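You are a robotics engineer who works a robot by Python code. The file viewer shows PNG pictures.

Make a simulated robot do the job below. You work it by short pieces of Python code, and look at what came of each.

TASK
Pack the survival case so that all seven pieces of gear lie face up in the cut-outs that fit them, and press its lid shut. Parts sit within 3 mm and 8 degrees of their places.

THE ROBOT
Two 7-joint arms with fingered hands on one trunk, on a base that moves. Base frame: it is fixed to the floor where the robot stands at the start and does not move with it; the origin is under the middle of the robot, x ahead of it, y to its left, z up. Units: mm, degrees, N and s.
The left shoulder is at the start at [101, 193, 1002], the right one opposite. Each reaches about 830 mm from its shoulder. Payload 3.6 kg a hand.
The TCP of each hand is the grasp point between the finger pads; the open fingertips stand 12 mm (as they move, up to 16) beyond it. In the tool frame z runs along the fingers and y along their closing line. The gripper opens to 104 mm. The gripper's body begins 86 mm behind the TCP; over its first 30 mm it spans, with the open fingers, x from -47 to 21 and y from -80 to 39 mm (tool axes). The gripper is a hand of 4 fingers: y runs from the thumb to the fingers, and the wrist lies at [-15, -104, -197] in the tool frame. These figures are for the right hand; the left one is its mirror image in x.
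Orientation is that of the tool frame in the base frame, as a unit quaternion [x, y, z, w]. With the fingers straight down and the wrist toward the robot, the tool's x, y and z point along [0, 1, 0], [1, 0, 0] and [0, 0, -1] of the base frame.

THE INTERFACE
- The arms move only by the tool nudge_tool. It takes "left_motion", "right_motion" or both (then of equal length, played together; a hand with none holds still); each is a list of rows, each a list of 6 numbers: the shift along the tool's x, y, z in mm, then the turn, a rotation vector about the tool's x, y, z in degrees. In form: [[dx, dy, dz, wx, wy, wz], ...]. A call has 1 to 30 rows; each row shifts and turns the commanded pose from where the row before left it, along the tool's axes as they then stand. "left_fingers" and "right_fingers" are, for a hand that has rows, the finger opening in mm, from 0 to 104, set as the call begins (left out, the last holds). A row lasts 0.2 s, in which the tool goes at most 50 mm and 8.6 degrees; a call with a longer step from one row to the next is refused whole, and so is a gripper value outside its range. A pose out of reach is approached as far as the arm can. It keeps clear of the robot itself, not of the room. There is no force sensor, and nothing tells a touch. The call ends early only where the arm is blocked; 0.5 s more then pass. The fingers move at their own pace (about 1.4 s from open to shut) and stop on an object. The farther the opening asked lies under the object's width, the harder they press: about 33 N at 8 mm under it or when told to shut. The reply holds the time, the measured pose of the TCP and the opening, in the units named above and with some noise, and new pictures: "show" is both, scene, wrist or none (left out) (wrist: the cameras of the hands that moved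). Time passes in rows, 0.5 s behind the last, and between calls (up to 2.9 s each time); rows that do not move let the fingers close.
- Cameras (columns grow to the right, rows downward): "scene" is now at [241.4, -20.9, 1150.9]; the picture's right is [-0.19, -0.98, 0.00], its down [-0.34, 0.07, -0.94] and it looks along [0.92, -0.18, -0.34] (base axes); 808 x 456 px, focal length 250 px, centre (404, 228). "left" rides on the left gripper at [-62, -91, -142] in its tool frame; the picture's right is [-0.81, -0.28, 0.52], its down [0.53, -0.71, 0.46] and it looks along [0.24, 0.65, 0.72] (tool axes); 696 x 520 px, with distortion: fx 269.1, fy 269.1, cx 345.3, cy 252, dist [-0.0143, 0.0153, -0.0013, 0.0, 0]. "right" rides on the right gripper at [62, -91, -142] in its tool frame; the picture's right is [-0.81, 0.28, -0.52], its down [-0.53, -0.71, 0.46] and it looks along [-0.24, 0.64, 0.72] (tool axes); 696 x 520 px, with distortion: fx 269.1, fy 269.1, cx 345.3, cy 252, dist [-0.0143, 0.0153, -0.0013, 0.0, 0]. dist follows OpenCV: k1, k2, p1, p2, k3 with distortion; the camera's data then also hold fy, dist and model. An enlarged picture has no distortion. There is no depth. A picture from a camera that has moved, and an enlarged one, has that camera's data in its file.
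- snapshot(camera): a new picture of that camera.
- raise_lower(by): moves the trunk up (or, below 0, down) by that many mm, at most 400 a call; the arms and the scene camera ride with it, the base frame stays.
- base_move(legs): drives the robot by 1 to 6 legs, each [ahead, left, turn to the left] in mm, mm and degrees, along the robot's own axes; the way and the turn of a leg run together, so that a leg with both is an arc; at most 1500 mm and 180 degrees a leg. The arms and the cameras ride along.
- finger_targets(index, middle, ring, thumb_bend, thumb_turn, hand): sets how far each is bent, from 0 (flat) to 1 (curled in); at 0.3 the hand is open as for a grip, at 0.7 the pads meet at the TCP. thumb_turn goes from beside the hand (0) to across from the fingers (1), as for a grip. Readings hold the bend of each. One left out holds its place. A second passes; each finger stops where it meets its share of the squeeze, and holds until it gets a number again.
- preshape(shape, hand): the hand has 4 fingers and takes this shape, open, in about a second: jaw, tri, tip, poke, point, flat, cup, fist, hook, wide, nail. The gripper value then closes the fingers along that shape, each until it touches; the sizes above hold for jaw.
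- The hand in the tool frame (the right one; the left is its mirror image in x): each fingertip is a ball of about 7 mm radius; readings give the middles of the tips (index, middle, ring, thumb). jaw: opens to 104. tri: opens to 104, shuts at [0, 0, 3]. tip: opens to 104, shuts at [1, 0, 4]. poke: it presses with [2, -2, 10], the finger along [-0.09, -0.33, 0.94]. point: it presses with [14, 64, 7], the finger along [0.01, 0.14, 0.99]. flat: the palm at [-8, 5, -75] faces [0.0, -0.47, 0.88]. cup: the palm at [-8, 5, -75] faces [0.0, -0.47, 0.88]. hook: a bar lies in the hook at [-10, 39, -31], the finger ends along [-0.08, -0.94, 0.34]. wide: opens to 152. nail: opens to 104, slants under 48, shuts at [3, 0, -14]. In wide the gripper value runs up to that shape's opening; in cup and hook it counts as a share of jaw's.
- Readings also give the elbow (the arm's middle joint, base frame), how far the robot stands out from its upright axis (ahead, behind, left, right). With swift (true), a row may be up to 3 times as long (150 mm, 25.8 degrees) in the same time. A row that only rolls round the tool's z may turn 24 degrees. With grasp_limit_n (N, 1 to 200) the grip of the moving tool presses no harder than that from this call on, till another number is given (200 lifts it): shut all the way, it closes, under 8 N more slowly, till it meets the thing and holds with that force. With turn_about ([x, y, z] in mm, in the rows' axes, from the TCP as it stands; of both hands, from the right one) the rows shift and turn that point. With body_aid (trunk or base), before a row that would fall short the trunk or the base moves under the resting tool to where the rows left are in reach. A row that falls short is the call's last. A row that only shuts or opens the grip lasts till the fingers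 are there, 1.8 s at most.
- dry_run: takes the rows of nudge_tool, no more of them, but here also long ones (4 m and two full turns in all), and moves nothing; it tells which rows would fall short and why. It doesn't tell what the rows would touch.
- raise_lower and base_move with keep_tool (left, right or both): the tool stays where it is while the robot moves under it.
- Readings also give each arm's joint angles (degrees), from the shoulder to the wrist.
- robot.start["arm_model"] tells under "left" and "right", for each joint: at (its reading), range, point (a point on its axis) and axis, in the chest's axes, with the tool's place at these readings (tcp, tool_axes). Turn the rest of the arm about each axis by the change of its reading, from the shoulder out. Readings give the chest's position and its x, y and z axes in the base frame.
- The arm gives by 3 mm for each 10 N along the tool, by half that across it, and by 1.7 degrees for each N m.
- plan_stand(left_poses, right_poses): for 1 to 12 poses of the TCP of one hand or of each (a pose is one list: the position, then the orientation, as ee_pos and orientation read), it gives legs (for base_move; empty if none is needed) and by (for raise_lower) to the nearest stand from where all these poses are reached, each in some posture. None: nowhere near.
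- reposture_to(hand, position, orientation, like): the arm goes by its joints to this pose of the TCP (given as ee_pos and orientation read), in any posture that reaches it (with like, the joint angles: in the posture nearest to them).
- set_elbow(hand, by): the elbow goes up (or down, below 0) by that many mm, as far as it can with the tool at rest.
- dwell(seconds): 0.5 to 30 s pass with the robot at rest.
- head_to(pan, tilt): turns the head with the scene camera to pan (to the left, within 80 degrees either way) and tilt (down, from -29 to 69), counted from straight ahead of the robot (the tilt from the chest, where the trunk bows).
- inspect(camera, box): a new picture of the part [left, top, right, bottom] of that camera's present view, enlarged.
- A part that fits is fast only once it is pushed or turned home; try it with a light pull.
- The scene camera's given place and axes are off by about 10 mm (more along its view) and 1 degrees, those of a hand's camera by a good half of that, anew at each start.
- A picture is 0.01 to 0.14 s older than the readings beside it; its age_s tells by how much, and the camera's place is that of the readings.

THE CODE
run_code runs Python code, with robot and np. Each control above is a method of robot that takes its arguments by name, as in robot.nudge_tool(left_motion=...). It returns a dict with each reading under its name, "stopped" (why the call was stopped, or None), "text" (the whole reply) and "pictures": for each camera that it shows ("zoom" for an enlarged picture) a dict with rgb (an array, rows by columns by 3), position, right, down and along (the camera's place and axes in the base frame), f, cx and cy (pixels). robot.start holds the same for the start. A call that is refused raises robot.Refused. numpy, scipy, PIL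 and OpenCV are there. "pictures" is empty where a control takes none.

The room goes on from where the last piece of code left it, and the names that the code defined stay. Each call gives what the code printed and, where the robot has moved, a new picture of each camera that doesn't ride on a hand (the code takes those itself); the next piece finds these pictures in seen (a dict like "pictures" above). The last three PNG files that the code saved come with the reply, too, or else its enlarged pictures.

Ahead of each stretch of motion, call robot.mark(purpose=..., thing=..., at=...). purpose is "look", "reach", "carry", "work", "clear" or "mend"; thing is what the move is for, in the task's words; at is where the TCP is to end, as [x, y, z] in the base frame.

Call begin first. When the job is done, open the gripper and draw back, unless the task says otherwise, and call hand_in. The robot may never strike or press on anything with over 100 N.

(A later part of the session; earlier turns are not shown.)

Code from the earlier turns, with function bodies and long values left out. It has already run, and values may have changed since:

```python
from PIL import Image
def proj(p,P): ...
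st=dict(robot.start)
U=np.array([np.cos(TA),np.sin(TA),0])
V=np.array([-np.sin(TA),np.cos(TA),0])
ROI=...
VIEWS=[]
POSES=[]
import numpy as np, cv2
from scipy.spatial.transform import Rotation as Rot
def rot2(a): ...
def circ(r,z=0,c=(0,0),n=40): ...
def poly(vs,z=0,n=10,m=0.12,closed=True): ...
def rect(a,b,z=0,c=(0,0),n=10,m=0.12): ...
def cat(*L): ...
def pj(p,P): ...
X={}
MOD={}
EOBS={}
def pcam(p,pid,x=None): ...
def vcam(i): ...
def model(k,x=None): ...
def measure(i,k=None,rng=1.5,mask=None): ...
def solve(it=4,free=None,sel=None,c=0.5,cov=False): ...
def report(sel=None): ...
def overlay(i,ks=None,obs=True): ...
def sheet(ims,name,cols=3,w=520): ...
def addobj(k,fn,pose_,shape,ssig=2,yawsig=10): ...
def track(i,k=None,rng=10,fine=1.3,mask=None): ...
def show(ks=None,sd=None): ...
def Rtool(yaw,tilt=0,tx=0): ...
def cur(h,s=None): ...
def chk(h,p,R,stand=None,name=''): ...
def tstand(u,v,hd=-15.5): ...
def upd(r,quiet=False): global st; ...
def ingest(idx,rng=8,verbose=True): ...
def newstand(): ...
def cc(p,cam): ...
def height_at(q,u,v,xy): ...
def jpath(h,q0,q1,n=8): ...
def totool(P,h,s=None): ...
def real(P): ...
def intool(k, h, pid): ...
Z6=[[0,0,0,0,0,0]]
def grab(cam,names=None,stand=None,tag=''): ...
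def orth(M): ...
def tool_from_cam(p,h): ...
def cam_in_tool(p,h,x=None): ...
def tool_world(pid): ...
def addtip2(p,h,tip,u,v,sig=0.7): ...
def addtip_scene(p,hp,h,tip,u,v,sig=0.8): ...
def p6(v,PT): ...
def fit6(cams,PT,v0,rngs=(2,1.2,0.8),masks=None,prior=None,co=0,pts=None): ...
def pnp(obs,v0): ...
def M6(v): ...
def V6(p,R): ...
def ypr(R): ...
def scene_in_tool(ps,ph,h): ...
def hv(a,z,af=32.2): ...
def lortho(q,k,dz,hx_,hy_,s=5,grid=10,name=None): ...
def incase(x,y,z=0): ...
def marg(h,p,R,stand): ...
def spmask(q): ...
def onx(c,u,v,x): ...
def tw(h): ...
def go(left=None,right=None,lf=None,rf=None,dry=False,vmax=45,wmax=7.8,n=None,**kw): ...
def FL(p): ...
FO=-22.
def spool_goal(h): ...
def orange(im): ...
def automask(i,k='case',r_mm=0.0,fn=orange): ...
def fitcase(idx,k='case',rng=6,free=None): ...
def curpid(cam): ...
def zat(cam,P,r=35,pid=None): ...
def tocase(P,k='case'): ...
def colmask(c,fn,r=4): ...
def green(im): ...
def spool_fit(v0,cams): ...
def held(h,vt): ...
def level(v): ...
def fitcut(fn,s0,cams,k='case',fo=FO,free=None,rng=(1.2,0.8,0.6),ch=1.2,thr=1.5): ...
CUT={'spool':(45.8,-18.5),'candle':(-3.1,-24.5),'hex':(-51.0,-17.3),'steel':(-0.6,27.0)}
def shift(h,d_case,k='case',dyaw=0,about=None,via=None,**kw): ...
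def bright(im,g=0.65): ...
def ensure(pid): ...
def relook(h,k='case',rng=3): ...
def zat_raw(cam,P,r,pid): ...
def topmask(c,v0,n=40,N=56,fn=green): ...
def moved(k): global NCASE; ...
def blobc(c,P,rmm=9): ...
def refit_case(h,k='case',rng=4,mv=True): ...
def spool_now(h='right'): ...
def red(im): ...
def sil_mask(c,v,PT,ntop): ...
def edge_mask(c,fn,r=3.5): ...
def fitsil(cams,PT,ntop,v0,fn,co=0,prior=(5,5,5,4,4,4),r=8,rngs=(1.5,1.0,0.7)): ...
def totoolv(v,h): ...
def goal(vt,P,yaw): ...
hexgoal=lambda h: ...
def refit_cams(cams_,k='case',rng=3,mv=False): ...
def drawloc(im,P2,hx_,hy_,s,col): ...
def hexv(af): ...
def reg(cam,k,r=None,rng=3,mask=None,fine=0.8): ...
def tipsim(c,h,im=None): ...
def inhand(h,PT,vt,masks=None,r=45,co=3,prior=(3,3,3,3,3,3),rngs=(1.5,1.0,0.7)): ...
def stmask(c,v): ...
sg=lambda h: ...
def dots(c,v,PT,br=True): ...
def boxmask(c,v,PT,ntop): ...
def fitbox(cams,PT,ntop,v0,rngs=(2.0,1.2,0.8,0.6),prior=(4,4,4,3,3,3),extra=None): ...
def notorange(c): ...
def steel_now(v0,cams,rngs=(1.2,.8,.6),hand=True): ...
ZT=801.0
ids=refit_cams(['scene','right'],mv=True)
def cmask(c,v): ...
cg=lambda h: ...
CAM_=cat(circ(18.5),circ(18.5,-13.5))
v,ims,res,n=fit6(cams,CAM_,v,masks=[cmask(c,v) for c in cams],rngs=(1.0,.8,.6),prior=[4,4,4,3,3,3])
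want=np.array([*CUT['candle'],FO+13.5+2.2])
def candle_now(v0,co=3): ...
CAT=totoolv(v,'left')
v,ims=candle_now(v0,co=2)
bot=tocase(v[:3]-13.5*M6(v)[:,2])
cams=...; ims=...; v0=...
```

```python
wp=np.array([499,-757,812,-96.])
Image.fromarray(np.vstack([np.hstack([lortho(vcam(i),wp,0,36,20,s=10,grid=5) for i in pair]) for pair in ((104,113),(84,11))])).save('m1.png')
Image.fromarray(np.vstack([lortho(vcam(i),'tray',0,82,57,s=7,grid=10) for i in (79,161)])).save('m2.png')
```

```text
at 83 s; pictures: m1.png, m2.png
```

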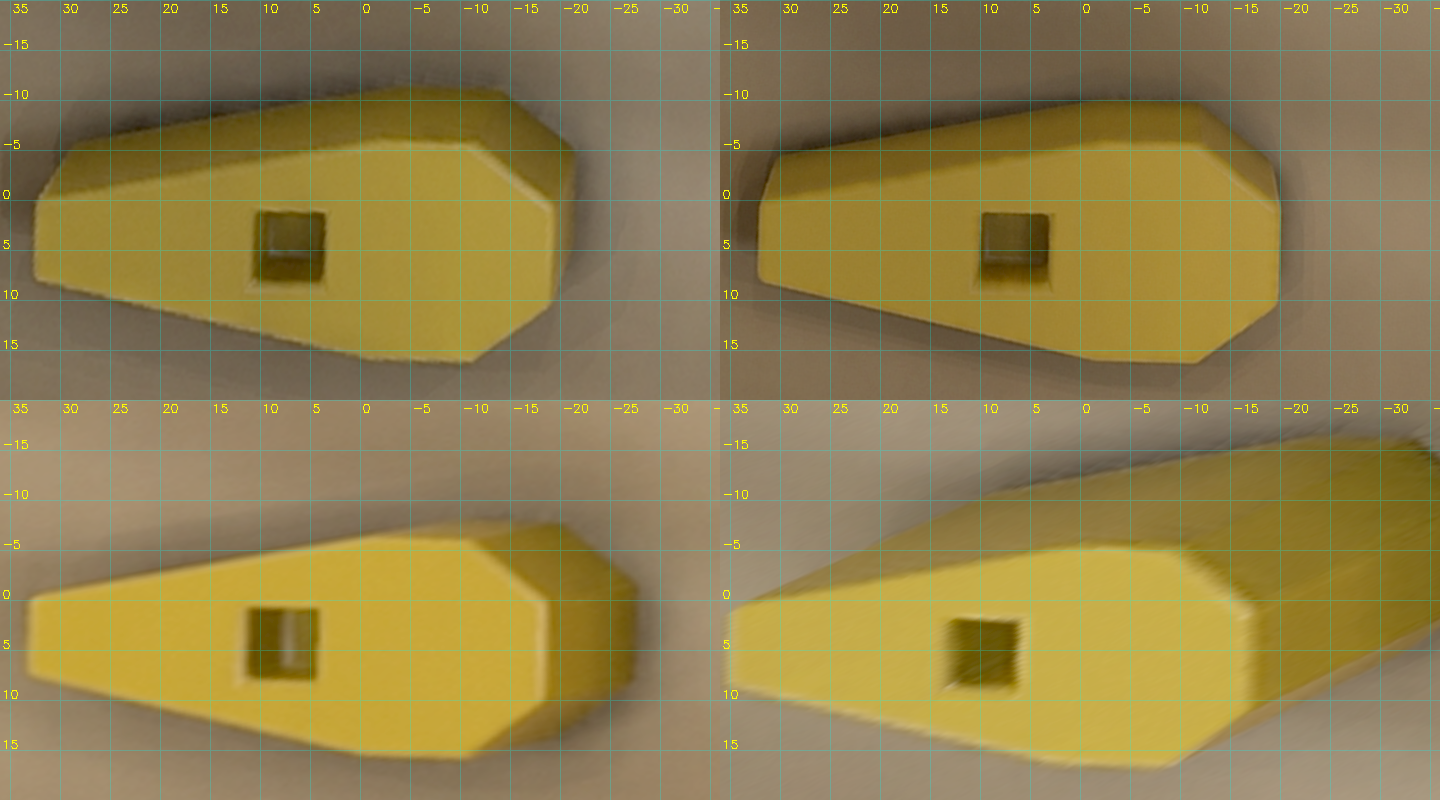

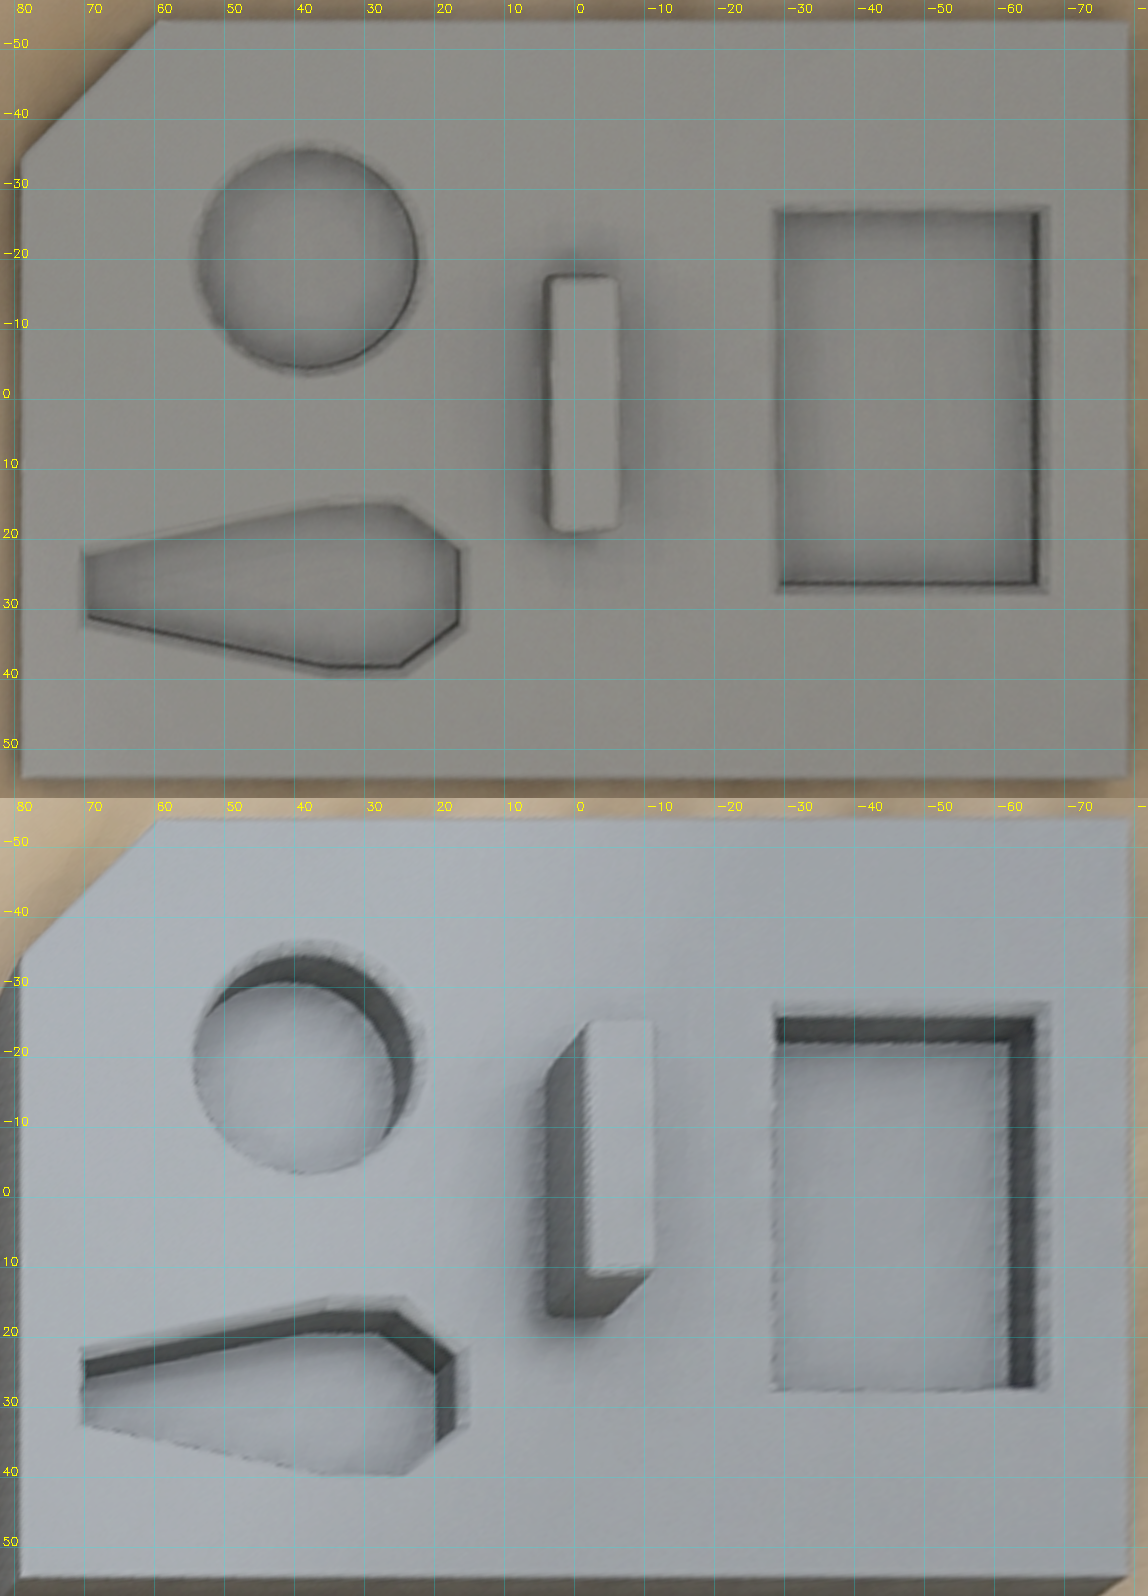

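```python
WV=np.array([[26,4],[-7,11],[-18,11],[-26,5],[-26,-5],[-18,-11],[-7,-11],[26,-4.]])
def wpoly(s=1.0,z=0,off=0,n=6):
    P,T=poly(WV*s,z,n,0.2); return P+off*np.c_[T[:,1],-T[:,0],0*T[:,0]],T
c0=wp[:3]+rot2(-96)@[6.5,4.8,0]+[0,0,1]
addobj('whistle',lambda s:wpoly(1,0,s[0]),[*c0,-97.5],[-0.2],ssig=0.5)
for it in range(3):
    for i in (104,113,84,11,65): measure(i,'whistle',rng=1.0 if it<2 else .7)
    solve(3,free=['whistle','sh_whistle'])
sd=solve(2,cov=True); show(['whistle'],sd); report(lambda i,k:k=='whistle'); ROI['whistle']=(X['whistle'][:3],35)
tc=[vcam(i) for i in (79,161,99,6,18,27,39,48)]
print('btn',fitcut(lambda s:circ(s[2],c=s[:2]),[38.3,-20,15.6,6],tc,'tray',0))
print('matches',fitcut(lambda s:rect(s[2],s[3],c=s[:2]),[-47.9,0,37.2,53.2,6],tc,'tray',0))
def wc(s): P,T=wpoly(1,0,s[2]); return P+[s[0],s[1],0],T
print('whistle',fitcut(wc,[43.2,27,0.6,6],tc,'tray',0))
def intray(x,y,z=0): return rot2(X['tray'][3])@np.array([x,y,z])+X['tray'][:3]
Rw_=Rtool(X['whistle'][3]+90); gw=X['whistle'][:3]+rot2(X['whistle'][3])@[-12,0,0]-[0,0,2.2]-Rw_@[0.2,-0.5,3.5]
chk('left',gw,Rw_,None,'wh pick'); chk('left',gw+[0,0,50],Rw_,None,'wh hover'); chk('left',intray(31,27,10),Rtool(-84),None,'wh place');chk('left',intray(31,27,50),Rtool(-84),None,'wh place hi')
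chk('left',intray(0,0,13),Rtool(5.9),None,'tray')
p,R=tw('left')
Lw=[(p+[0,0,35],R),(p+[-40,5,60],Rtool(-50)),(gw+[20,0,60],Rtool(-12)),(gw+[0,0,35],Rw_)]
go(left=Lw+[(gw,Rw_)],dry=True)
```

```text
whistle [502.3, -763.66, 813.33, -97.72] [-0.1] +-[0.78, 0.67, 0.45, 0.33]
104:whistle 48 0.05; 113:whistle 48 0.05; 84:whistle 48 0.03; 11:whistle 48 0.07; 65:whistle 48 0.06;
btn (array([ 37.8, -19.9,  15.6,   6.3]), [0, 32, 32, 34, 32, 32, 34, 30], 0.04)
matches (array([-48.2,   0. ,  37.3,  53.6,   6.3]), [20, 40, 40, 40, 40, 20, 40, 40], 0.03)
whistle (array([42.8, 27.1,  0.7,  6.3]), [0, 48, 48, 48, 48, 24, 48, 48], 0.05)
wh pick left err 0.0 margin 5 [  96   13  -89  120   30 -110  104] elbow [ 525 -462  984]
wh hover left err 0.0 margin 16 [ 122   11 -101  123   52  -99  120] elbow [ 552 -481 1113]
wh place left err 0.0 margin 22 [ 88 103 -82 122 121 -45 -71] elbow [ 294 -123 1142]
wh place hi left err 0.0 margin 20 [ 95 105 -81 124 122 -52 -66] elbow [ 278 -121 1145]
tray left err 0.0 margin 0 [ 66 107 -70 144  26 -52  92] elbow [ 295 -128 1177]
11 rows: every row is in reach
at 83 s; pictures: scene
```

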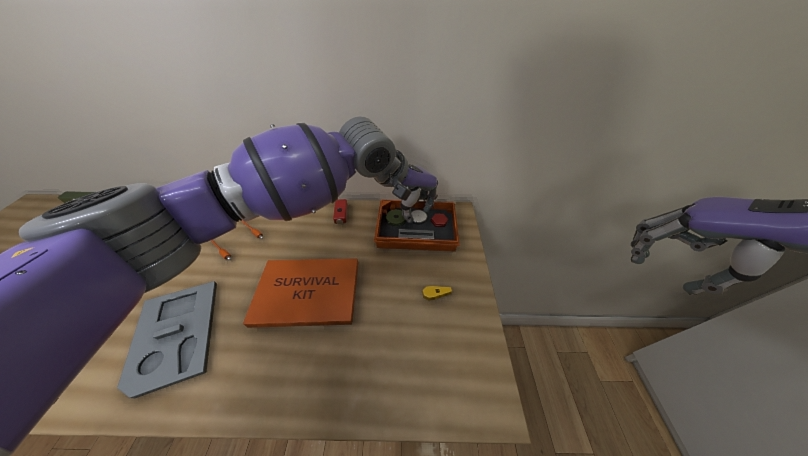

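```python
TC={'btn':(37.8,-19.9),'matches':(-48.2,0.0),'whistle':(42.8,27.1)}; TD=6.3
robot.mark(purpose='reach',thing='whistle',at=FL(gw))
Lw=[(p+[0,0,14],R),(p+[0,0,38],R),(p+[-40,5,60],Rtool(-50)),(gw+[20,0,60],Rtool(-12)),(gw+[0,0,32],Rw_)]
r=go(left=Lw,vmax=30)
n0=len(VIEWS); print(grab('left',['whistle']),grab('scene',['whistle']),grab('right',['whistle']))
sheet([overlay(i) for i in range(n0,len(VIEWS))]+[POSES[-3]['full']['rgb']],'m1',2,600)
```

```text
left at [ 503.6 -754.5  847.1] err [-0.8 -2.5  0.5] [0.26, 0.1, -0.12] open 41.9 tips [[-6.1, 25.5, 4.0], [8.2, -2.5, -58.5], [24.4, -4.1, -65.5], [1.8, -30.2, 3.2]] 
   q [105.5, 12.2, -91.1, 121.7, 39.6, -109.3, 109.0] el [540.3, -475.8, 1029.1]
(91, [(177, 'whistle')]) (92, [(178, 'whistle')]) (93, [(179, 'whistle')])
at 86 s; pictures: scene, m1.png
```

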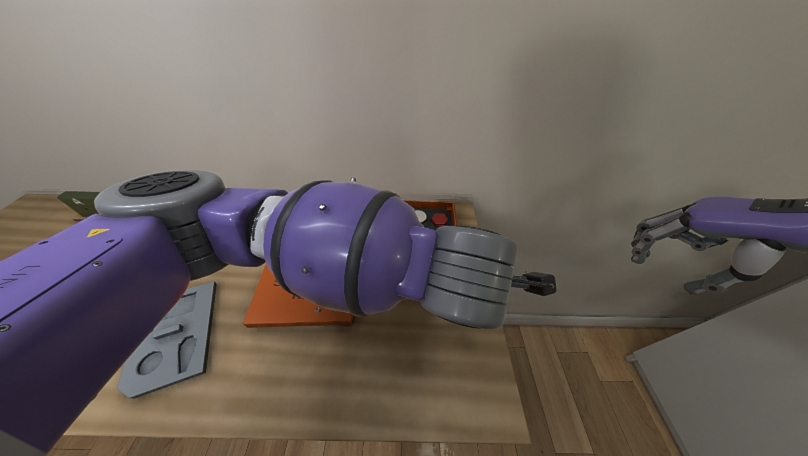

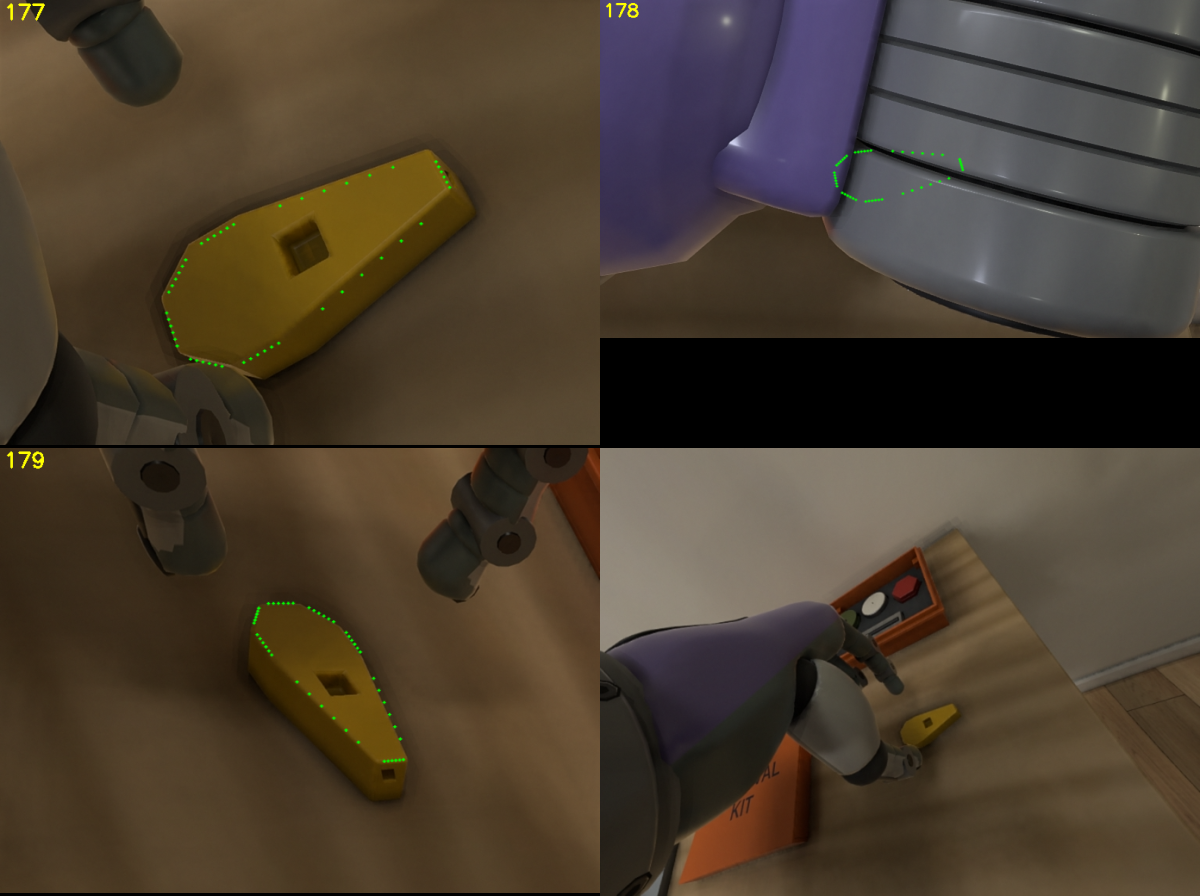

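```python
sd=ingest([177,179],rng=3,verbose=False); show(['whistle'],sd); print(st['left_shape'])
Rw_=Rtool(X['whistle'][3]+90); gw=X['whistle'][:3]+rot2(X['whistle'][3])@[-12,0,0]-[0,0,2.2]-Rw_@[0.2,-0.5,3.5]
r=go(left=[(gw+[0,0,16],Rw_),(gw,Rw_)],lf=36,vmax=10); print(st['left_shape'])
def yellow(im):
    hsv=cv2.cvtColor(im,cv2.COLOR_RGB2HSV); return ((hsv[...,0]>17)&(hsv[...,0]<32)&(hsv[...,1]>170)).astype(np.uint8)
i=reg('left','whistle',30,mask=lambda c,w:edge_mask(c,yellow,12)(w)); j=reg('right','whistle',30,mask=lambda c,w:edge_mask(c,yellow,8)(w))
p,R=tw('left'); print('grip point in tool',R.T@(X['whistle'][:3]+rot2(X['whistle'][3])@[-12,0,0]-p))
sheet([tipsim(vcam(k),'left',bright(overlay(k))) for k in (i,j)],'m1',2,700)
```

```text
whistle [502.32, -763.7, 813.39, -97.67] [-0.1] +-[0.77, 0.64, 0.42, 0.28]
fingers
left at [ 506.6 -750.9  814.5] err [ 2.2  1.2 -0.2] [0.26, -0.22, 0.25] open 32.3 tips [[0.0, 23.6, 4.1], [8.5, -4.1, -46.7], [25.5, -7.2, -54.2], [0.2, -24.9, 3.1]] 
   q [105.4, 12.8, -97.3, 120.1, 37.0, -104.7, 112.2] el [544.2, -469.2, 1025.0]
tip
180:whistle 41 0.20;
[0.69, 1.8, -0.46, -0.3, 0.11, -0.07]
181:whistle 36 0.30;
[-0.41, -0.24, -0.11, 0.04, -0.14, -0.13]
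grip point in tool [-1.7  0.  -0.2]
at 87 s; pictures: scene, m1.png
```

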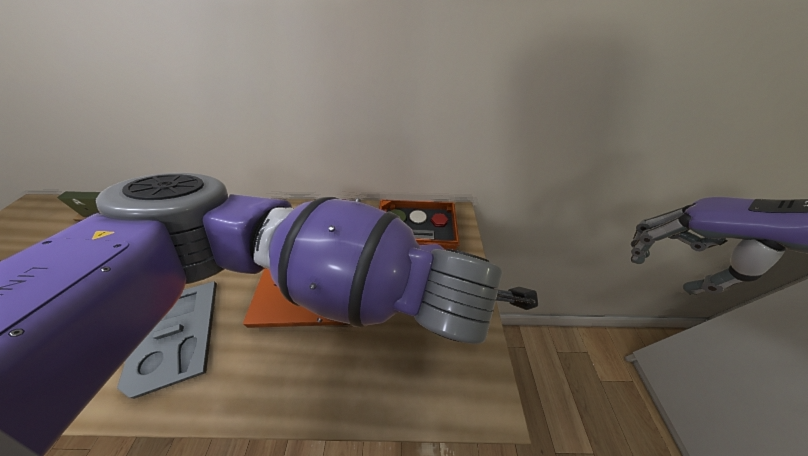

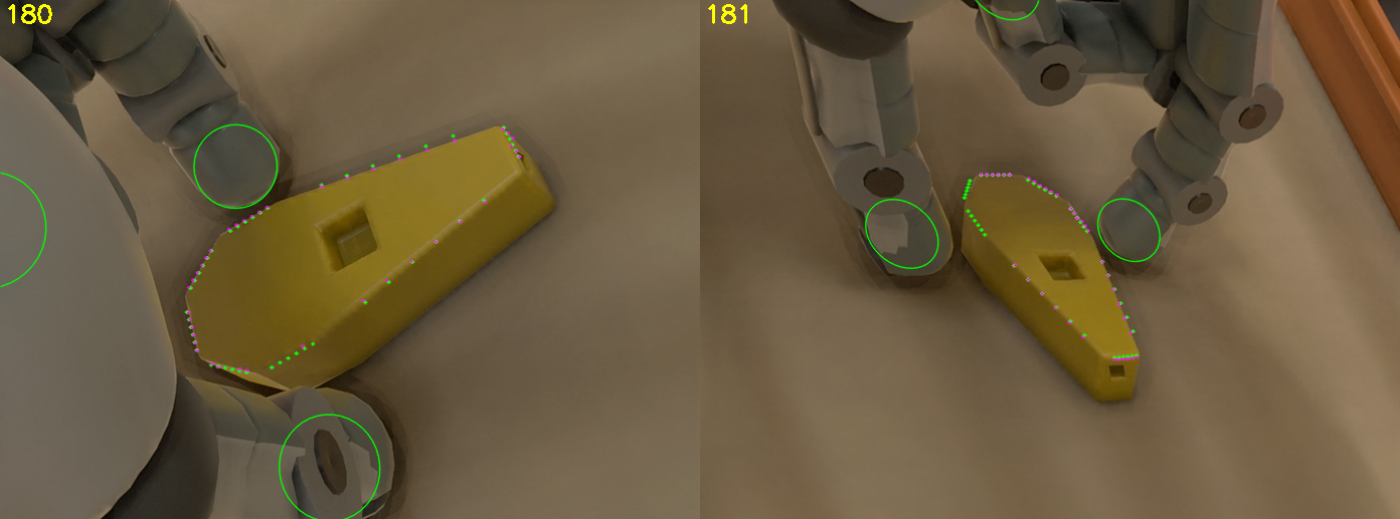

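```python
for k in [(180,'whistle'),(181,'whistle')]: EOBS.pop(k)
r=upd(robot.nudge_tool(left_motion=[[-2.2,0,-1.2,0,0,0]]),True)
r=upd(robot.nudge_tool(left_motion=Z6,left_fingers=0,grasp_limit_n=10),True); print(st['left_opening'],st['left_fingertips'])
WHT=totoolv(np.r_[X['whistle'][:3],0,0,X['whistle'][3]],'left')
robot.mark(purpose='carry',thing='whistle',at=FL(intray(31,27,8)))
p,R=tw('left'); r=go(left=[(p+[0,0,30],R)],vmax=12)
WHM=cat(wpoly(1,-0.2,-0.15),wpoly(1,-11.8,-0.15))
v0=held('left',WHT); cams=[zat('left',v0[:3]-[0,0,5],30),zat('right',v0[:3]-[0,0,5],28)]
def fitwh(cams,v0,co=4,prior=(3,3,2,4,4,4)):
    ms=[(lambda w,m=boxmask(c,v0,WHM,48),g=edge_mask(c,yellow,14):m&g(w)) for c in cams]
    return fit6(cams,WHM,v0,masks=ms,co=co,rngs=(1.5,1.0,.8,.6),prior=prior)
v,ims,res,n=fitwh(cams,v0); print(WHT[:3],totoolv(v,'left')[:3],ypr(M6(v)),round(res,3),n)
w,_,res,n=fitwh(cams[:1],v0); print(totoolv(w,'left')[:3],ypr(M6(w)),round(res,3),n)
sheet([bright(i) for i in ims],'m1',2,700)
```

```text
19.9 [[-0.8, 16.5, 4.5], [7.8, -3.3, -51.4], [24.3, -6.8, -60.0], [0.4, -15.7, 2.2]]
left at [ 506.2 -751.6  843.8] err [-0.2  0.  -0.8] [0.01, -0.01, 0.0] open 19.8 tips [[-0.8, 16.5, 4.5], [7.8, -1.8, -57.9], [25.1, -5.2, -66.1], [0.4, -15.7, 2.2]] 
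   q [109.4, 12.4, -95.2, 121.7, 42.0, -106.2, 112.8] el [546.5, -472.1, 1051.6]
[-12.5  -2.4   1.2] [-12.1   0.9   1.4] yaw -97.7 tilt(-0.4,-1.4) 0.13 [41, 52]
[-12.1   1.7   1.2] yaw -99.2 tilt(3.5,-2.0) 0.056 [46]
at 91 s; pictures: scene, m1.png
```

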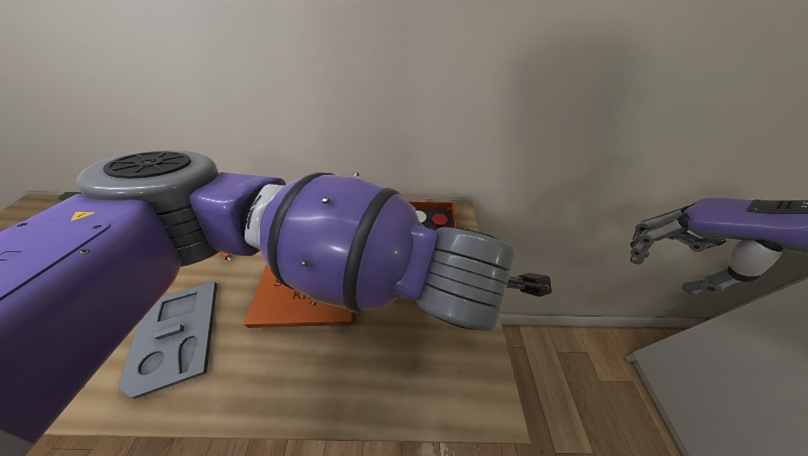

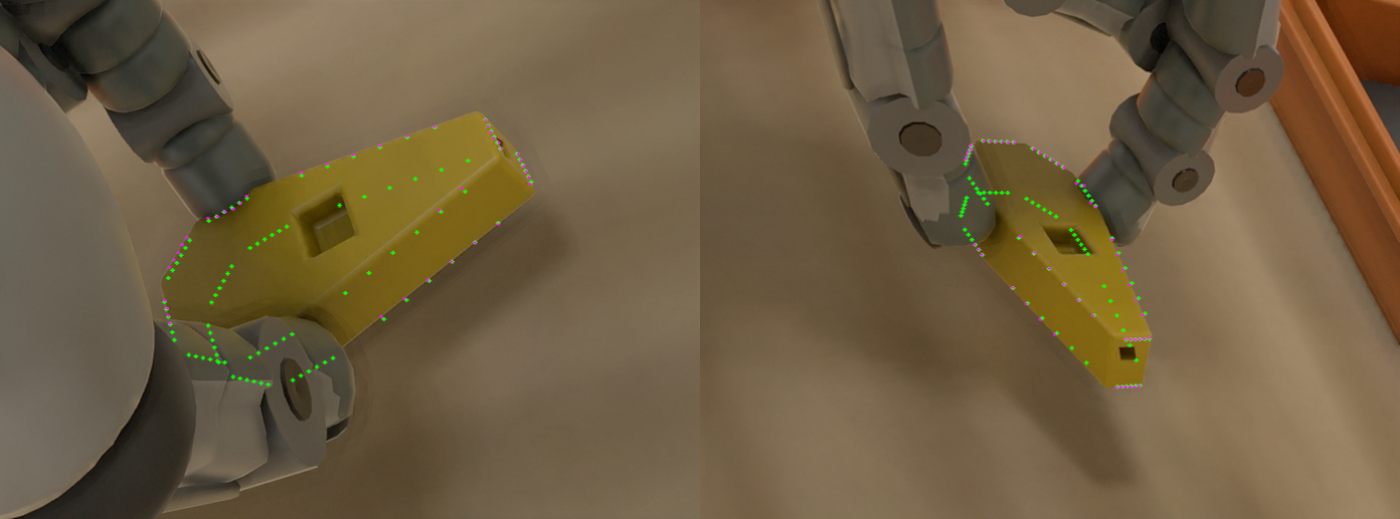

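```python
WHT=totoolv(V6(v[:3],rot2(-98.3)@Rot.from_euler('y',1.0,degrees=True).as_matrix()),'left')
wg=lambda h:goal(WHT,intray(*TC['whistle'],12+h),X['tray'][3])
p,R=tw('left')
Lw=[(725*U-470*V+[0,0,865],Rtool(-32)),(700*U-330*V+[0,0,865],Rtool(-62)),(wg(36)[0]+[15,-10,0],Rtool(-82)),wg(14)]
if go(left=Lw+[wg(-2)],dry=True):
    r=go(left=Lw)
    n0=len(VIEWS); ROI['tray']=(X['tray'][:3],95); grab('left',['tray']); grab('scene',['tray'])
    sheet([overlay(i) for i in range(n0,len(VIEWS))],'m1',2,760)
```

```text
13 rows: every row is in reach
left at [ 515.3 -359.7  837.3] err [-1.  -2.5  0.5] [-0.46, 0.1, 0.17] open 19.8 tips [[-0.8, 16.5, 4.5], [7.8, -1.8, -57.9], [25.1, -5.2, -66.1], [0.1, -14.9, 2.5]] 
   q [120.3, 104.2, -105.9, 122.3, 115.7, -54.5, -63.8] el [273.2, -119.8, 1106.7]
at 94 s; pictures: scene, m1.png
```

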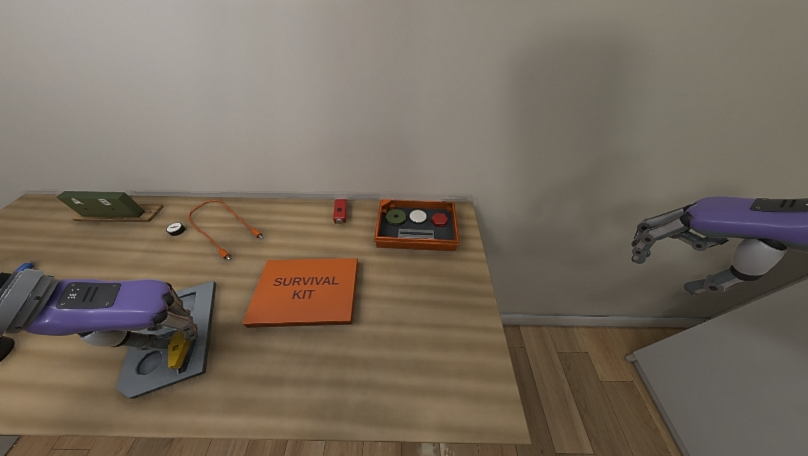

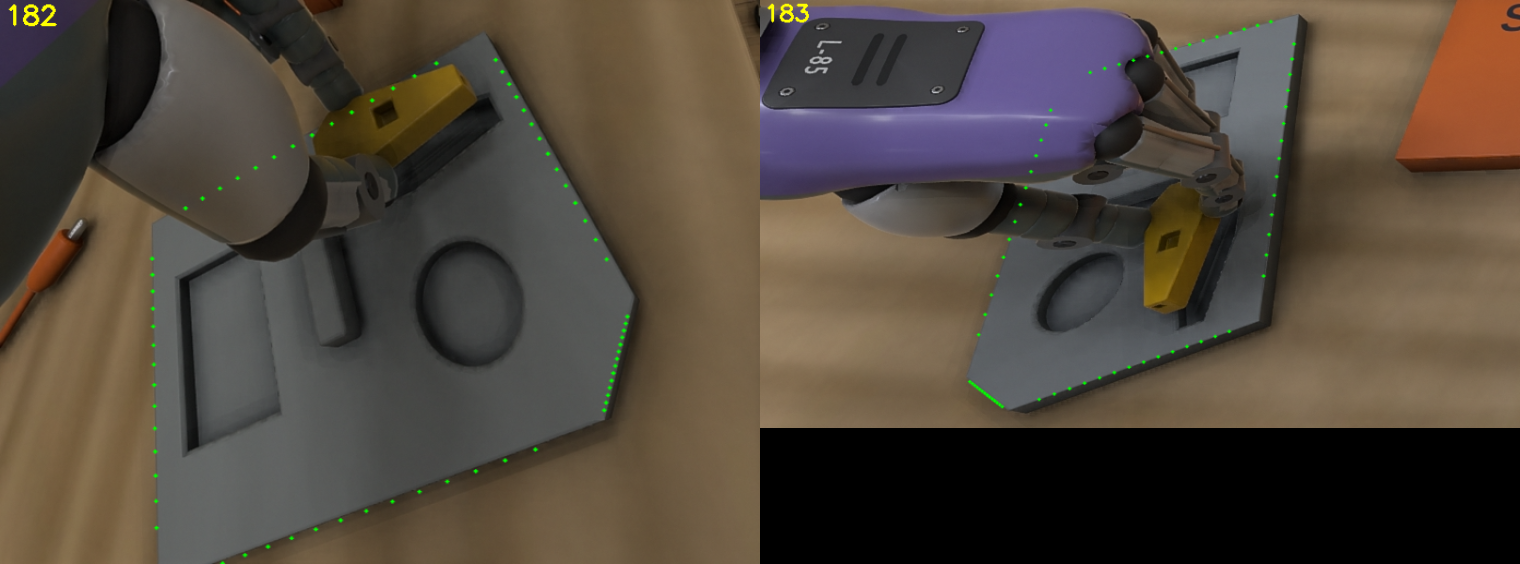

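```python
_tm=MOD['tray']
def traymod(s):
    return cat(_tm(s),circ(15.6,-1.2,TC['btn'],n=20),rect(37.3,53.5,-1.2,TC['matches'],n=6,m=.2))
for k in MOD:
    if k.split('#')[0]=='tray': MOD[k]=traymod
from matplotlib.path import Path as MP
HP={'left':MP([(-5,225),(240,170),(285,175),(335,235),(400,290),(410,345),(385,440),(330,405),(230,350),(95,465),(-5,525)])}
HP['right']=MP([(696-x,y) for x,y in HP['left'].vertices])
def vismask(i,k,P):
    pid=VIEWS[i]['pid']; cam=POSES[pid]['cam']
    if cam=='scene': return np.ones(len(P),bool)
    return ~HP[cam].contains_points(proj(pcam(POSES[pid]['full'],pid),P))
def bluegray(im):
    hsv=cv2.cvtColor(im,cv2.COLOR_RGB2HSV); return (hsv[...,1]<60).astype(np.uint8)
def traymask(i,k='tray',P=None,T=None):
    if P is None: P,T=model(k)
    c=vcam(i); N=np.c_[T[:,1],-T[:,0],0*T[:,0]]; d=c['position']-P; d/=np.linalg.norm(d,axis=1)[:,None]
    m=vismask(i,k,P); m[70:]&=((N*d).sum(1)<-0.2)[70:]
    hsv=cv2.cvtColor(c['rgb'],cv2.COLOR_RGB2HSV); bad=cv2.dilate((((hsv[...,0]>110)&(hsv[...,0]<150)&(hsv[...,1]>70))|(yellow(c['rgb'])>0)).astype(np.uint8),np.ones((15,15),np.uint8)); w=pj(c,P); H,W=bad.shape
    return m&(bad[np.clip(w[:,1].astype(int),0,H-1),np.clip(w[:,0].astype(int),0,W-1)]==0)
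def reg_tray(cams_,mv=False,rng=4):
    old=moved('tray') if mv else None; ids=[]
    for cam in cams_:
        pid=curpid(cam); z=zat_raw(cam,X['tray'][:3],80,pid); VIEWS.append(dict(pid=pid,obj='tray',p=z)); i=len(VIEWS)-1; ids.append(i)
        VIEWS[i]['mask']={'tray':traymask(i)}; track(i,'tray',rng=rng)
    fr_=[('d',VIEWS[i]['pid']) for i in ids]+(['tray'] if mv else []); solve(4,c=1.5,free=fr_)
    for rg in (1.0,0.7):
        for i in ids: measure(i,'tray',rng=rg)
        solve(3,free=fr_)
    report(lambda i,kk:i in ids); print([np.round(X[f_],2).tolist() for f_ in fr_],'' if not mv else 'moved %s'%np.round(X['tray']-X[old],2)); return ids
ids=reg_tray(['left','scene'])
v0=held('left',WHT); cams=[zat('left',v0[:3]-[0,0,5],30),zat('scene',v0[:3]-[0,0,5],28)]
v,ims,res,n=fitwh(cams,v0,co=3); print('by hand',tocase(v0[:3],'tray'),'fit',tocase(v[:3],'tray'),totoolv(v,'left')[:3],ypr(M6(v)),round(res,3),n,'want',TC['whistle'],X['tray'][3]-360)
sheet([bright(i) for i in ims]+[overlay(i) for i in ids],'m1',2,700)
```

```text
Traceback (most recent call last):
  File "code88", line 7, in <module>
    from matplotlib.path import Path as MP
ModuleNotFoundError: No module named 'matplotlib'
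at 94 s; pictures: none, as the robot has not moved
```

```python
HP={'left':np.array([(-5,225),(240,170),(285,175),(335,235),(400,290),(410,345),(385,440),(330,405),(230,350),(95,465),(-5,525)],np.float32)}
HP['right']=np.array([(696-x,y) for x,y in HP['left']],np.float32)
def vismask(i,k,P):
    pid=VIEWS[i]['pid']; cam=POSES[pid]['cam']
    if cam=='scene': return np.ones(len(P),bool)
    return np.array([cv2.pointPolygonTest(HP[cam],(float(a),float(b)),False)<0 for a,b in proj(pcam(POSES[pid]['full'],pid),P)])
def traymask(i,k='tray',P=None,T=None):
    if P is None: P,T=model(k)
    c=vcam(i); N=np.c_[T[:,1],-T[:,0],0*T[:,0]]; d=c['position']-P; d/=np.linalg.norm(d,axis=1)[:,None]
    m=vismask(i,k,P); m[70:]&=((N*d).sum(1)<-0.2)[70:]
    hsv=cv2.cvtColor(c['rgb'],cv2.COLOR_RGB2HSV); bad=cv2.dilate((((hsv[...,0]>115)&(hsv[...,0]<150)&(hsv[...,1]>70))|(yellow(c['rgb'])>0)).astype(np.uint8),np.ones((15,15),np.uint8)); w=pj(c,P); H,W=bad.shape
    return m&(bad[np.clip(w[:,1].astype(int),0,H-1),np.clip(w[:,0].astype(int),0,W-1)]==0)
def reg_tray(cams_,mv=False,rng=4):
    old=moved('tray') if mv else None; ids=[]
    for cam in cams_:
        pid=curpid(cam); z=zat_raw(cam,X['tray'][:3],80,pid); VIEWS.append(dict(pid=pid,obj='tray',p=z)); i=len(VIEWS)-1; ids.append(i)
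        VIEWS[i]['mask']={'tray':traymask(i)}; track(i,'tray',rng=rng)
    fr_=[('d',VIEWS[i]['pid']) for i in ids]+(['tray'] if mv else []); solve(4,c=1.5,free=fr_)
    for rg in (1.0,0.7):
        for i in ids: measure(i,'tray',rng=rg)
        solve(3,free=fr_)
    report(lambda i,kk:i in ids); print([np.round(X[f_],2).tolist() for f_ in fr_],'' if not mv else 'moved %s'%np.round(X['tray']-X[old],2)); return ids
ids=reg_tray(['left','scene'])
v0=held('left',WHT); cams=[zat('left',v0[:3]-[0,0,5],30),zat('scene',v0[:3]-[0,0,5],28)]
v,ims,res,n=fitwh(cams,v0,co=3); print('by hand',tocase(v0[:3],'tray'),'fit',tocase(v[:3],'tray'),totoolv(v,'left')[:3],ypr(M6(v)),round(res,3),n,'want',TC['whistle'],X['tray'][3]-360)
sheet([bright(i) for i in ims]+[overlay(i) for i in ids],'m1',2,700)
```

```text
184:tray 62 0.13; 185:tray 50 0.07;
[[-0.56, 1.16, 0.65, -0.13, -0.02, -0.02], [-0.09, -0.0, -0.03, 0.0, -0.03, 0.01]] 
by hand [42.6 29.  25.7] fit [42.6 29.5 25.4] [-12.    1.4   1.6] yaw -174.6 tilt(-0.5,-0.4) 0.11 [44, 47] want (42.8, 27.1) -174.11726076056124
at 94 s; pictures: m1.png
```

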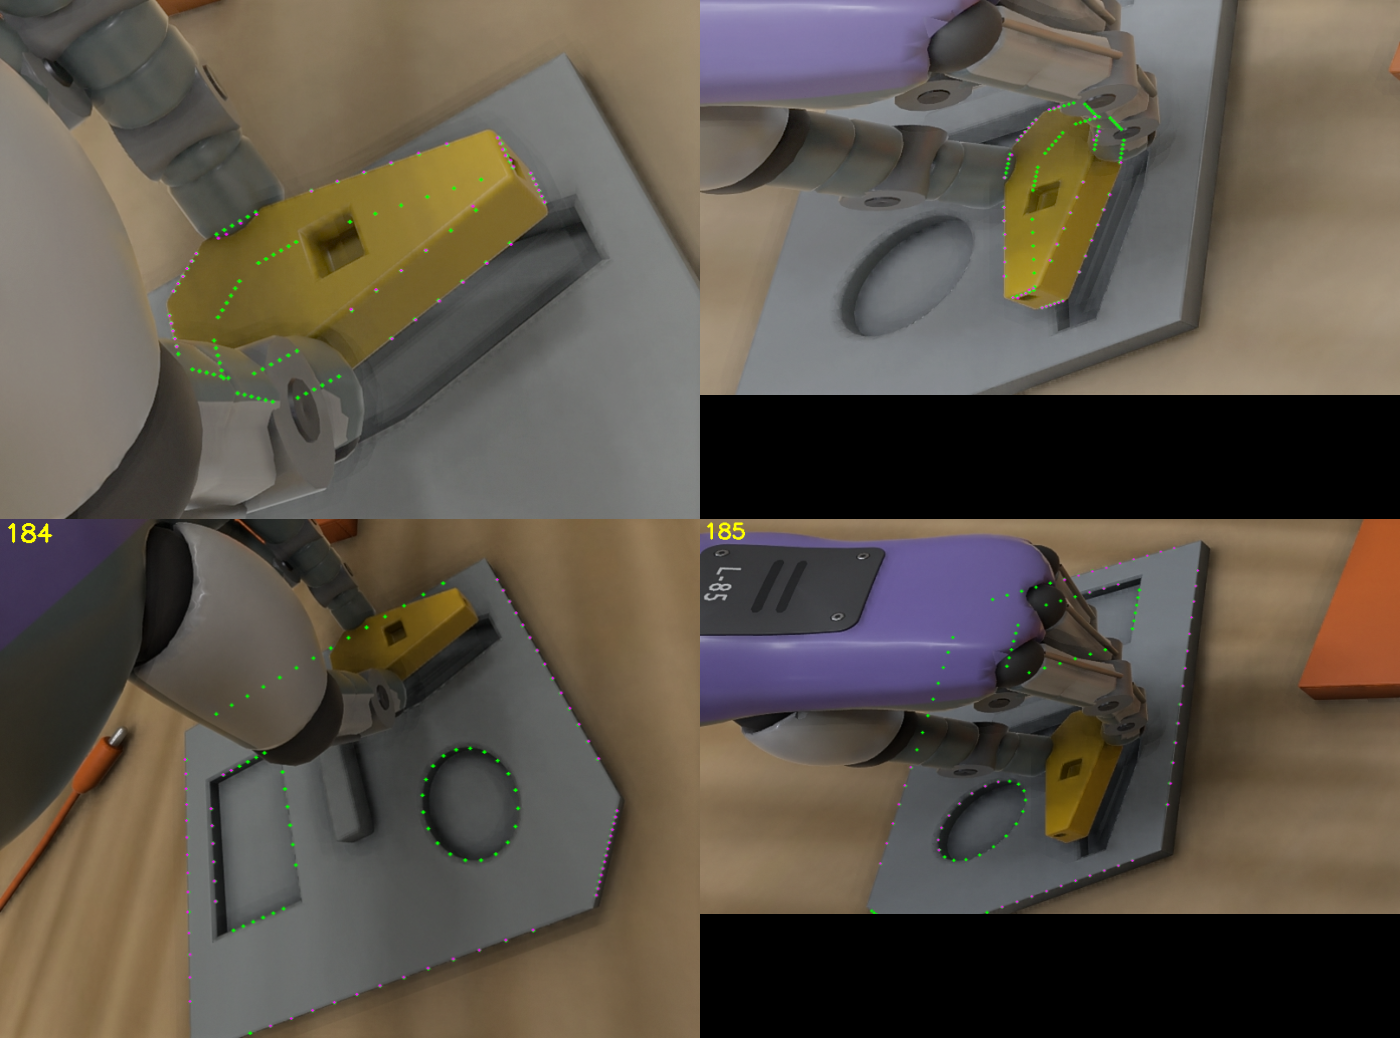

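```python
WHT=totoolv(v,'left')
r=shift('left',np.array([*TC['whistle'],13.3])-tocase(v[:3],'tray'),k='tray',dyaw=0.4,about=v[:3],via=-4,vmax=6)
ids=reg_tray(['left','scene'])
v0=held('left',WHT); cams=[zat('left',v0[:3]-[0,0,5],30),zat('scene',v0[:3]-[0,0,5],28)]
v,ims,res,n=fitwh(cams,v0,co=2); print('by hand',tocase(v0[:3],'tray'),'fit',tocase(v[:3],'tray'),ypr(M6(v)),round(res,3),n)
sheet([bright(c['rgb']) for c in cams],'m1',2,700)
```

```text
left at [ 515.9 -356.8  824.5] err [-0.3 -0.3  0.2] [0.17, 0.09, -0.53] open 19.8 tips [[-0.8, 16.5, 4.5], [7.8, -1.8, -57.9], [25.1, -5.2, -66.1], [0.1, -14.9, 2.5]] 
   q [119.4, 103.7, -107.2, 121.4, 115.7, -52.9, -65.4] el [281.4, -121.0, 1107.8]
186:tray 64 0.08; 187:tray 48 0.07;
[[-0.49, 0.42, -0.11, -0.07, -0.07, 0.01], [-0.1, 0.01, -0.03, -0.0, -0.04, 0.0]] 
by hand [42.3 26.9 13.7] fit [42.3 26.7 14.1] yaw -174.9 tilt(-0.4,-0.1) 0.113 [43, 50]
at 95 s; pictures: scene, m1.png
```

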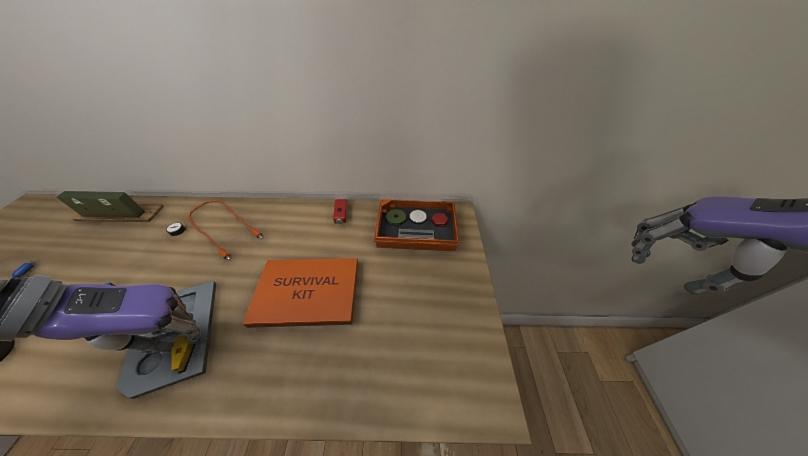

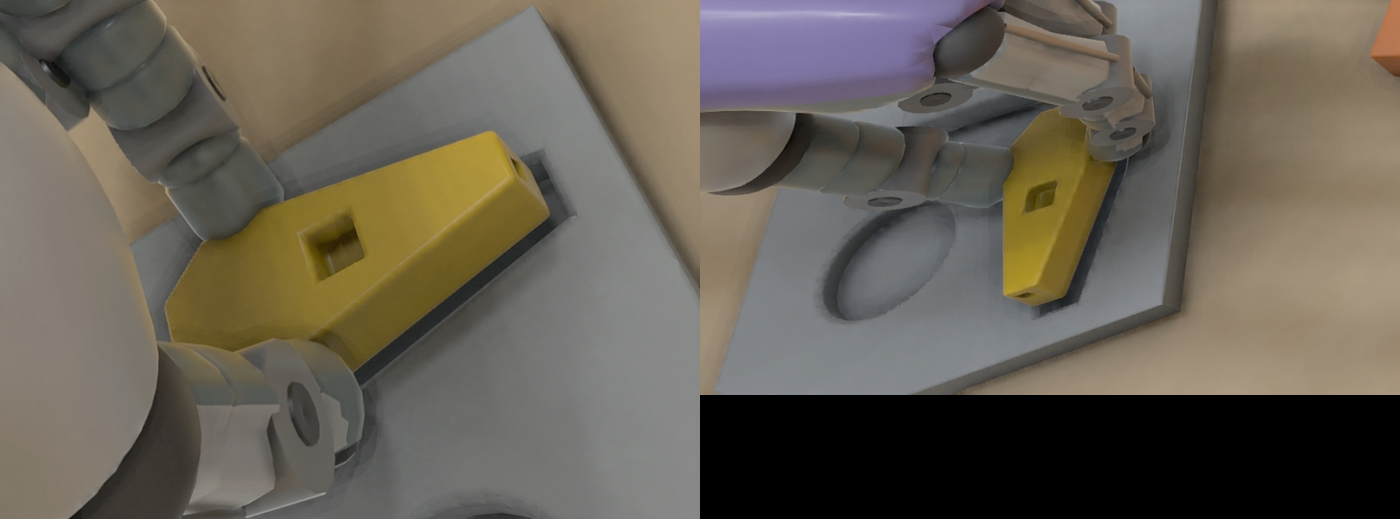

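```python
r=shift('left',[0.5,0.3,-3.8],k='tray',dyaw=0.6,about=v[:3],via=-1,vmax=3,n=2)
ids=reg_tray(['left','scene'])
v0=held('left',WHT); cams=[zat('left',v0[:3]-[0,0,5],30),zat('scene',v0[:3]-[0,0,5],28)]
v,ims,res,n=fitwh(cams,v0,co=2); e=tocase(v[:3],'tray'); print('fit',e,ypr(M6(v)),round(res,3),n)
if np.linalg.norm(e[:2]-TC['whistle'])<1.2:
    robot.mark(purpose='clear',thing='whistle',at=FL(cur('left')[0]+[0,0,40]))
    r=upd(robot.nudge_tool(left_motion=Z6,left_fingers=34),True); print(st['left_fingertips'])
    ids=reg_tray(['left','scene'],mv=True)
    v0=np.r_[intray(*TC['whistle'],12-TD),0,0,X['tray'][3]]; cams=[zat('left',v0[:3],30),zat('scene',v0[:3],28)]
    v,ims,res,n=fit6(cams,wpoly(1,-.2,-.15),v0,masks=[edge_mask(c,yellow,10) for c in cams],co=3,prior=[3,3,3,4,4,4]); print('seated',tocase(v[:3],'tray'),ypr(M6(v)),round(res,3),n)
sheet([bright(i) for i in ims],'m1',2,700)
```

```text
left at [ 515.  -356.1  821.5] err [-1.2  0.4  0.6] [0.0, 0.03, 0.12] open 19.8 tips [[-0.8, 16.5, 4.5], [7.8, -1.8, -57.9], [25.1, -5.2, -66.1], [0.1, -14.9, 2.5]] 
   q [119.0, 103.7, -107.6, 121.5, 115.3, -51.8, -65.0] el [281.4, -121.0, 1107.8]
188:tray 64 0.09; 189:tray 47 0.08;
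[[-0.97, 0.33, 0.64, -0.01, -0.1, 0.02], [-0.11, -0.01, -0.03, 0.0, -0.04, 0.01]] 
fit [42.6 26.9 10.9] yaw -174.0 tilt(-0.5,0.6) 0.131 [43, 51]
[[0.1, 23.5, 4.3], [9.2, -3.7, -48.2], [25.0, -7.0, -55.9], [0.0, -24.2, 2.5]]
190:tray 64 0.07; 191:tray 45 0.10;
[[-0.37, 0.26, 0.72, 0.0, -0.0, -0.03], [-0.02, 0.12, -0.07, -0.04, -0.03, -0.04], [543.41, -329.21, 809.59, 186.02]] moved [-0.8 -1.1  0.   0.1]
seated [42.4 27.4  6.6] yaw -173.5 tilt(-0.1,-0.3) 0.071 [48, 48]
at 97 s; pictures: scene, m1.png
```

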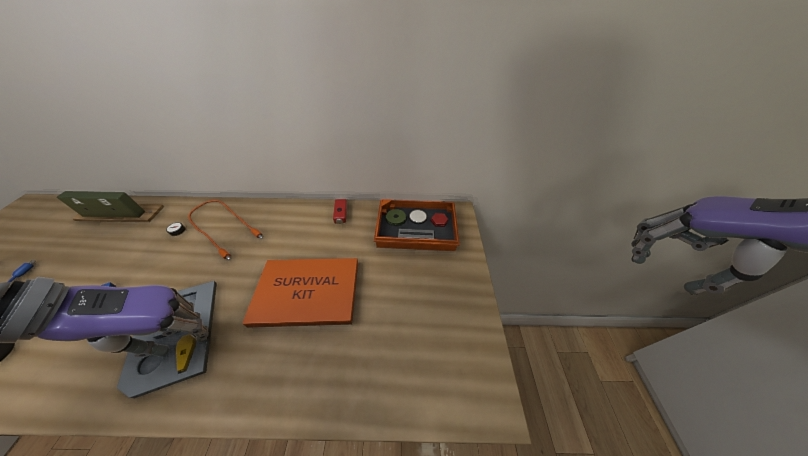

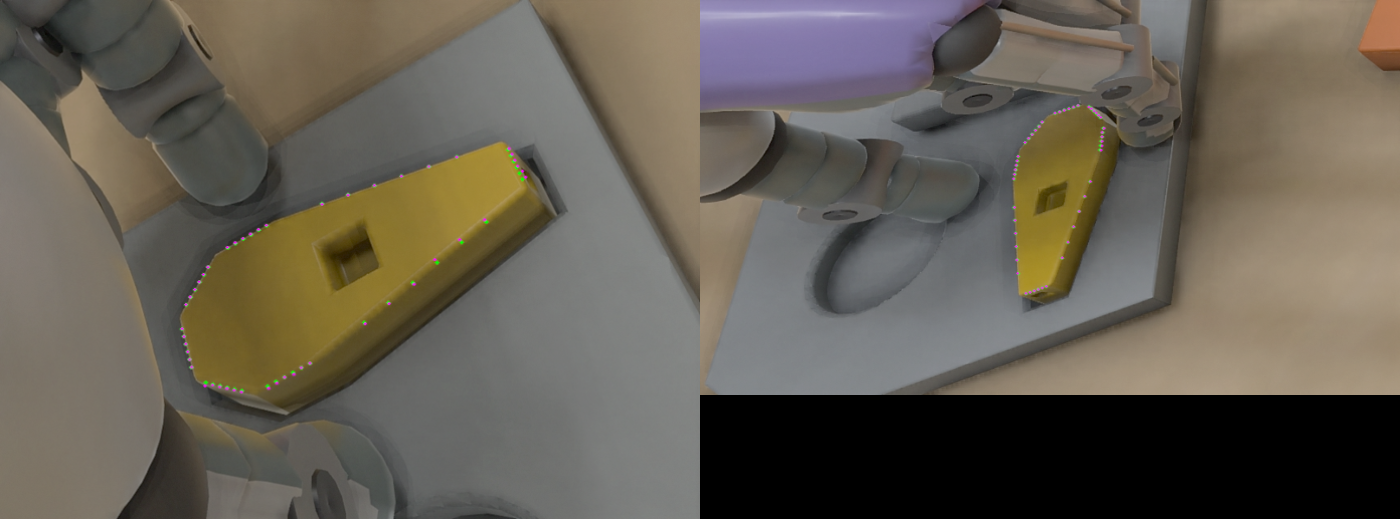

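```python
Pb=X['btn'][:3].copy()
ims=[lortho(vcam(i),np.r_[Pb[:2],ZT+2,90],0,50,50,s=6) for i in (71,78)]
Image.fromarray(np.hstack(ims)).save('m1.png')
for y in (10,25,40): chk('left',Pb+[0,0,2],Rtool(y),None,'btn %d'%y)
for y in (-45,-70,-95): chk('left',intray(*TC['btn'],13),Rtool(y),None,'in %d'%y)
chk('left',X['matches'][:3],Rtool(14),None,'m'); chk('left',intray(*TC['matches'],13),Rtool(-84),None,'m in')
```

```text
btn 10 left err 0.0 margin 53 [ 62  66 -28  85  48 -62  36] elbow [ 407 -188 1008]
btn 25 left err 0.0 margin 45 [ 68  65 -36  86  40 -70  56] elbow [ 418 -194 1013]
btn 40 left err 0.0 margin 37 [ 77  63 -46  85  36 -78  73] elbow [ 435 -204 1019]
in -45 left err 0.0 margin 12 [ 83 118 -87 132 103 -19 -31] elbow [ 231 -128 1192]
in -70 left err 0.0 margin 21 [ 98 112 -94 123 122 -41 -68] elbow [ 241 -120 1152]
in -95 left err 0.0 margin 29 [ 94 105 -87 115 128 -58 -89] elbow [ 281 -122 1142]
m left err 0.0 margin 33 [ 58 106 -60 111  48 -31  72] elbow [ 309 -132 1180]
m in left err 0.0 margin 37 [ 79  94 -67 102 127 -56 -78] elbow [ 338 -133 1120]
at 97 s; pictures: m1.png
```

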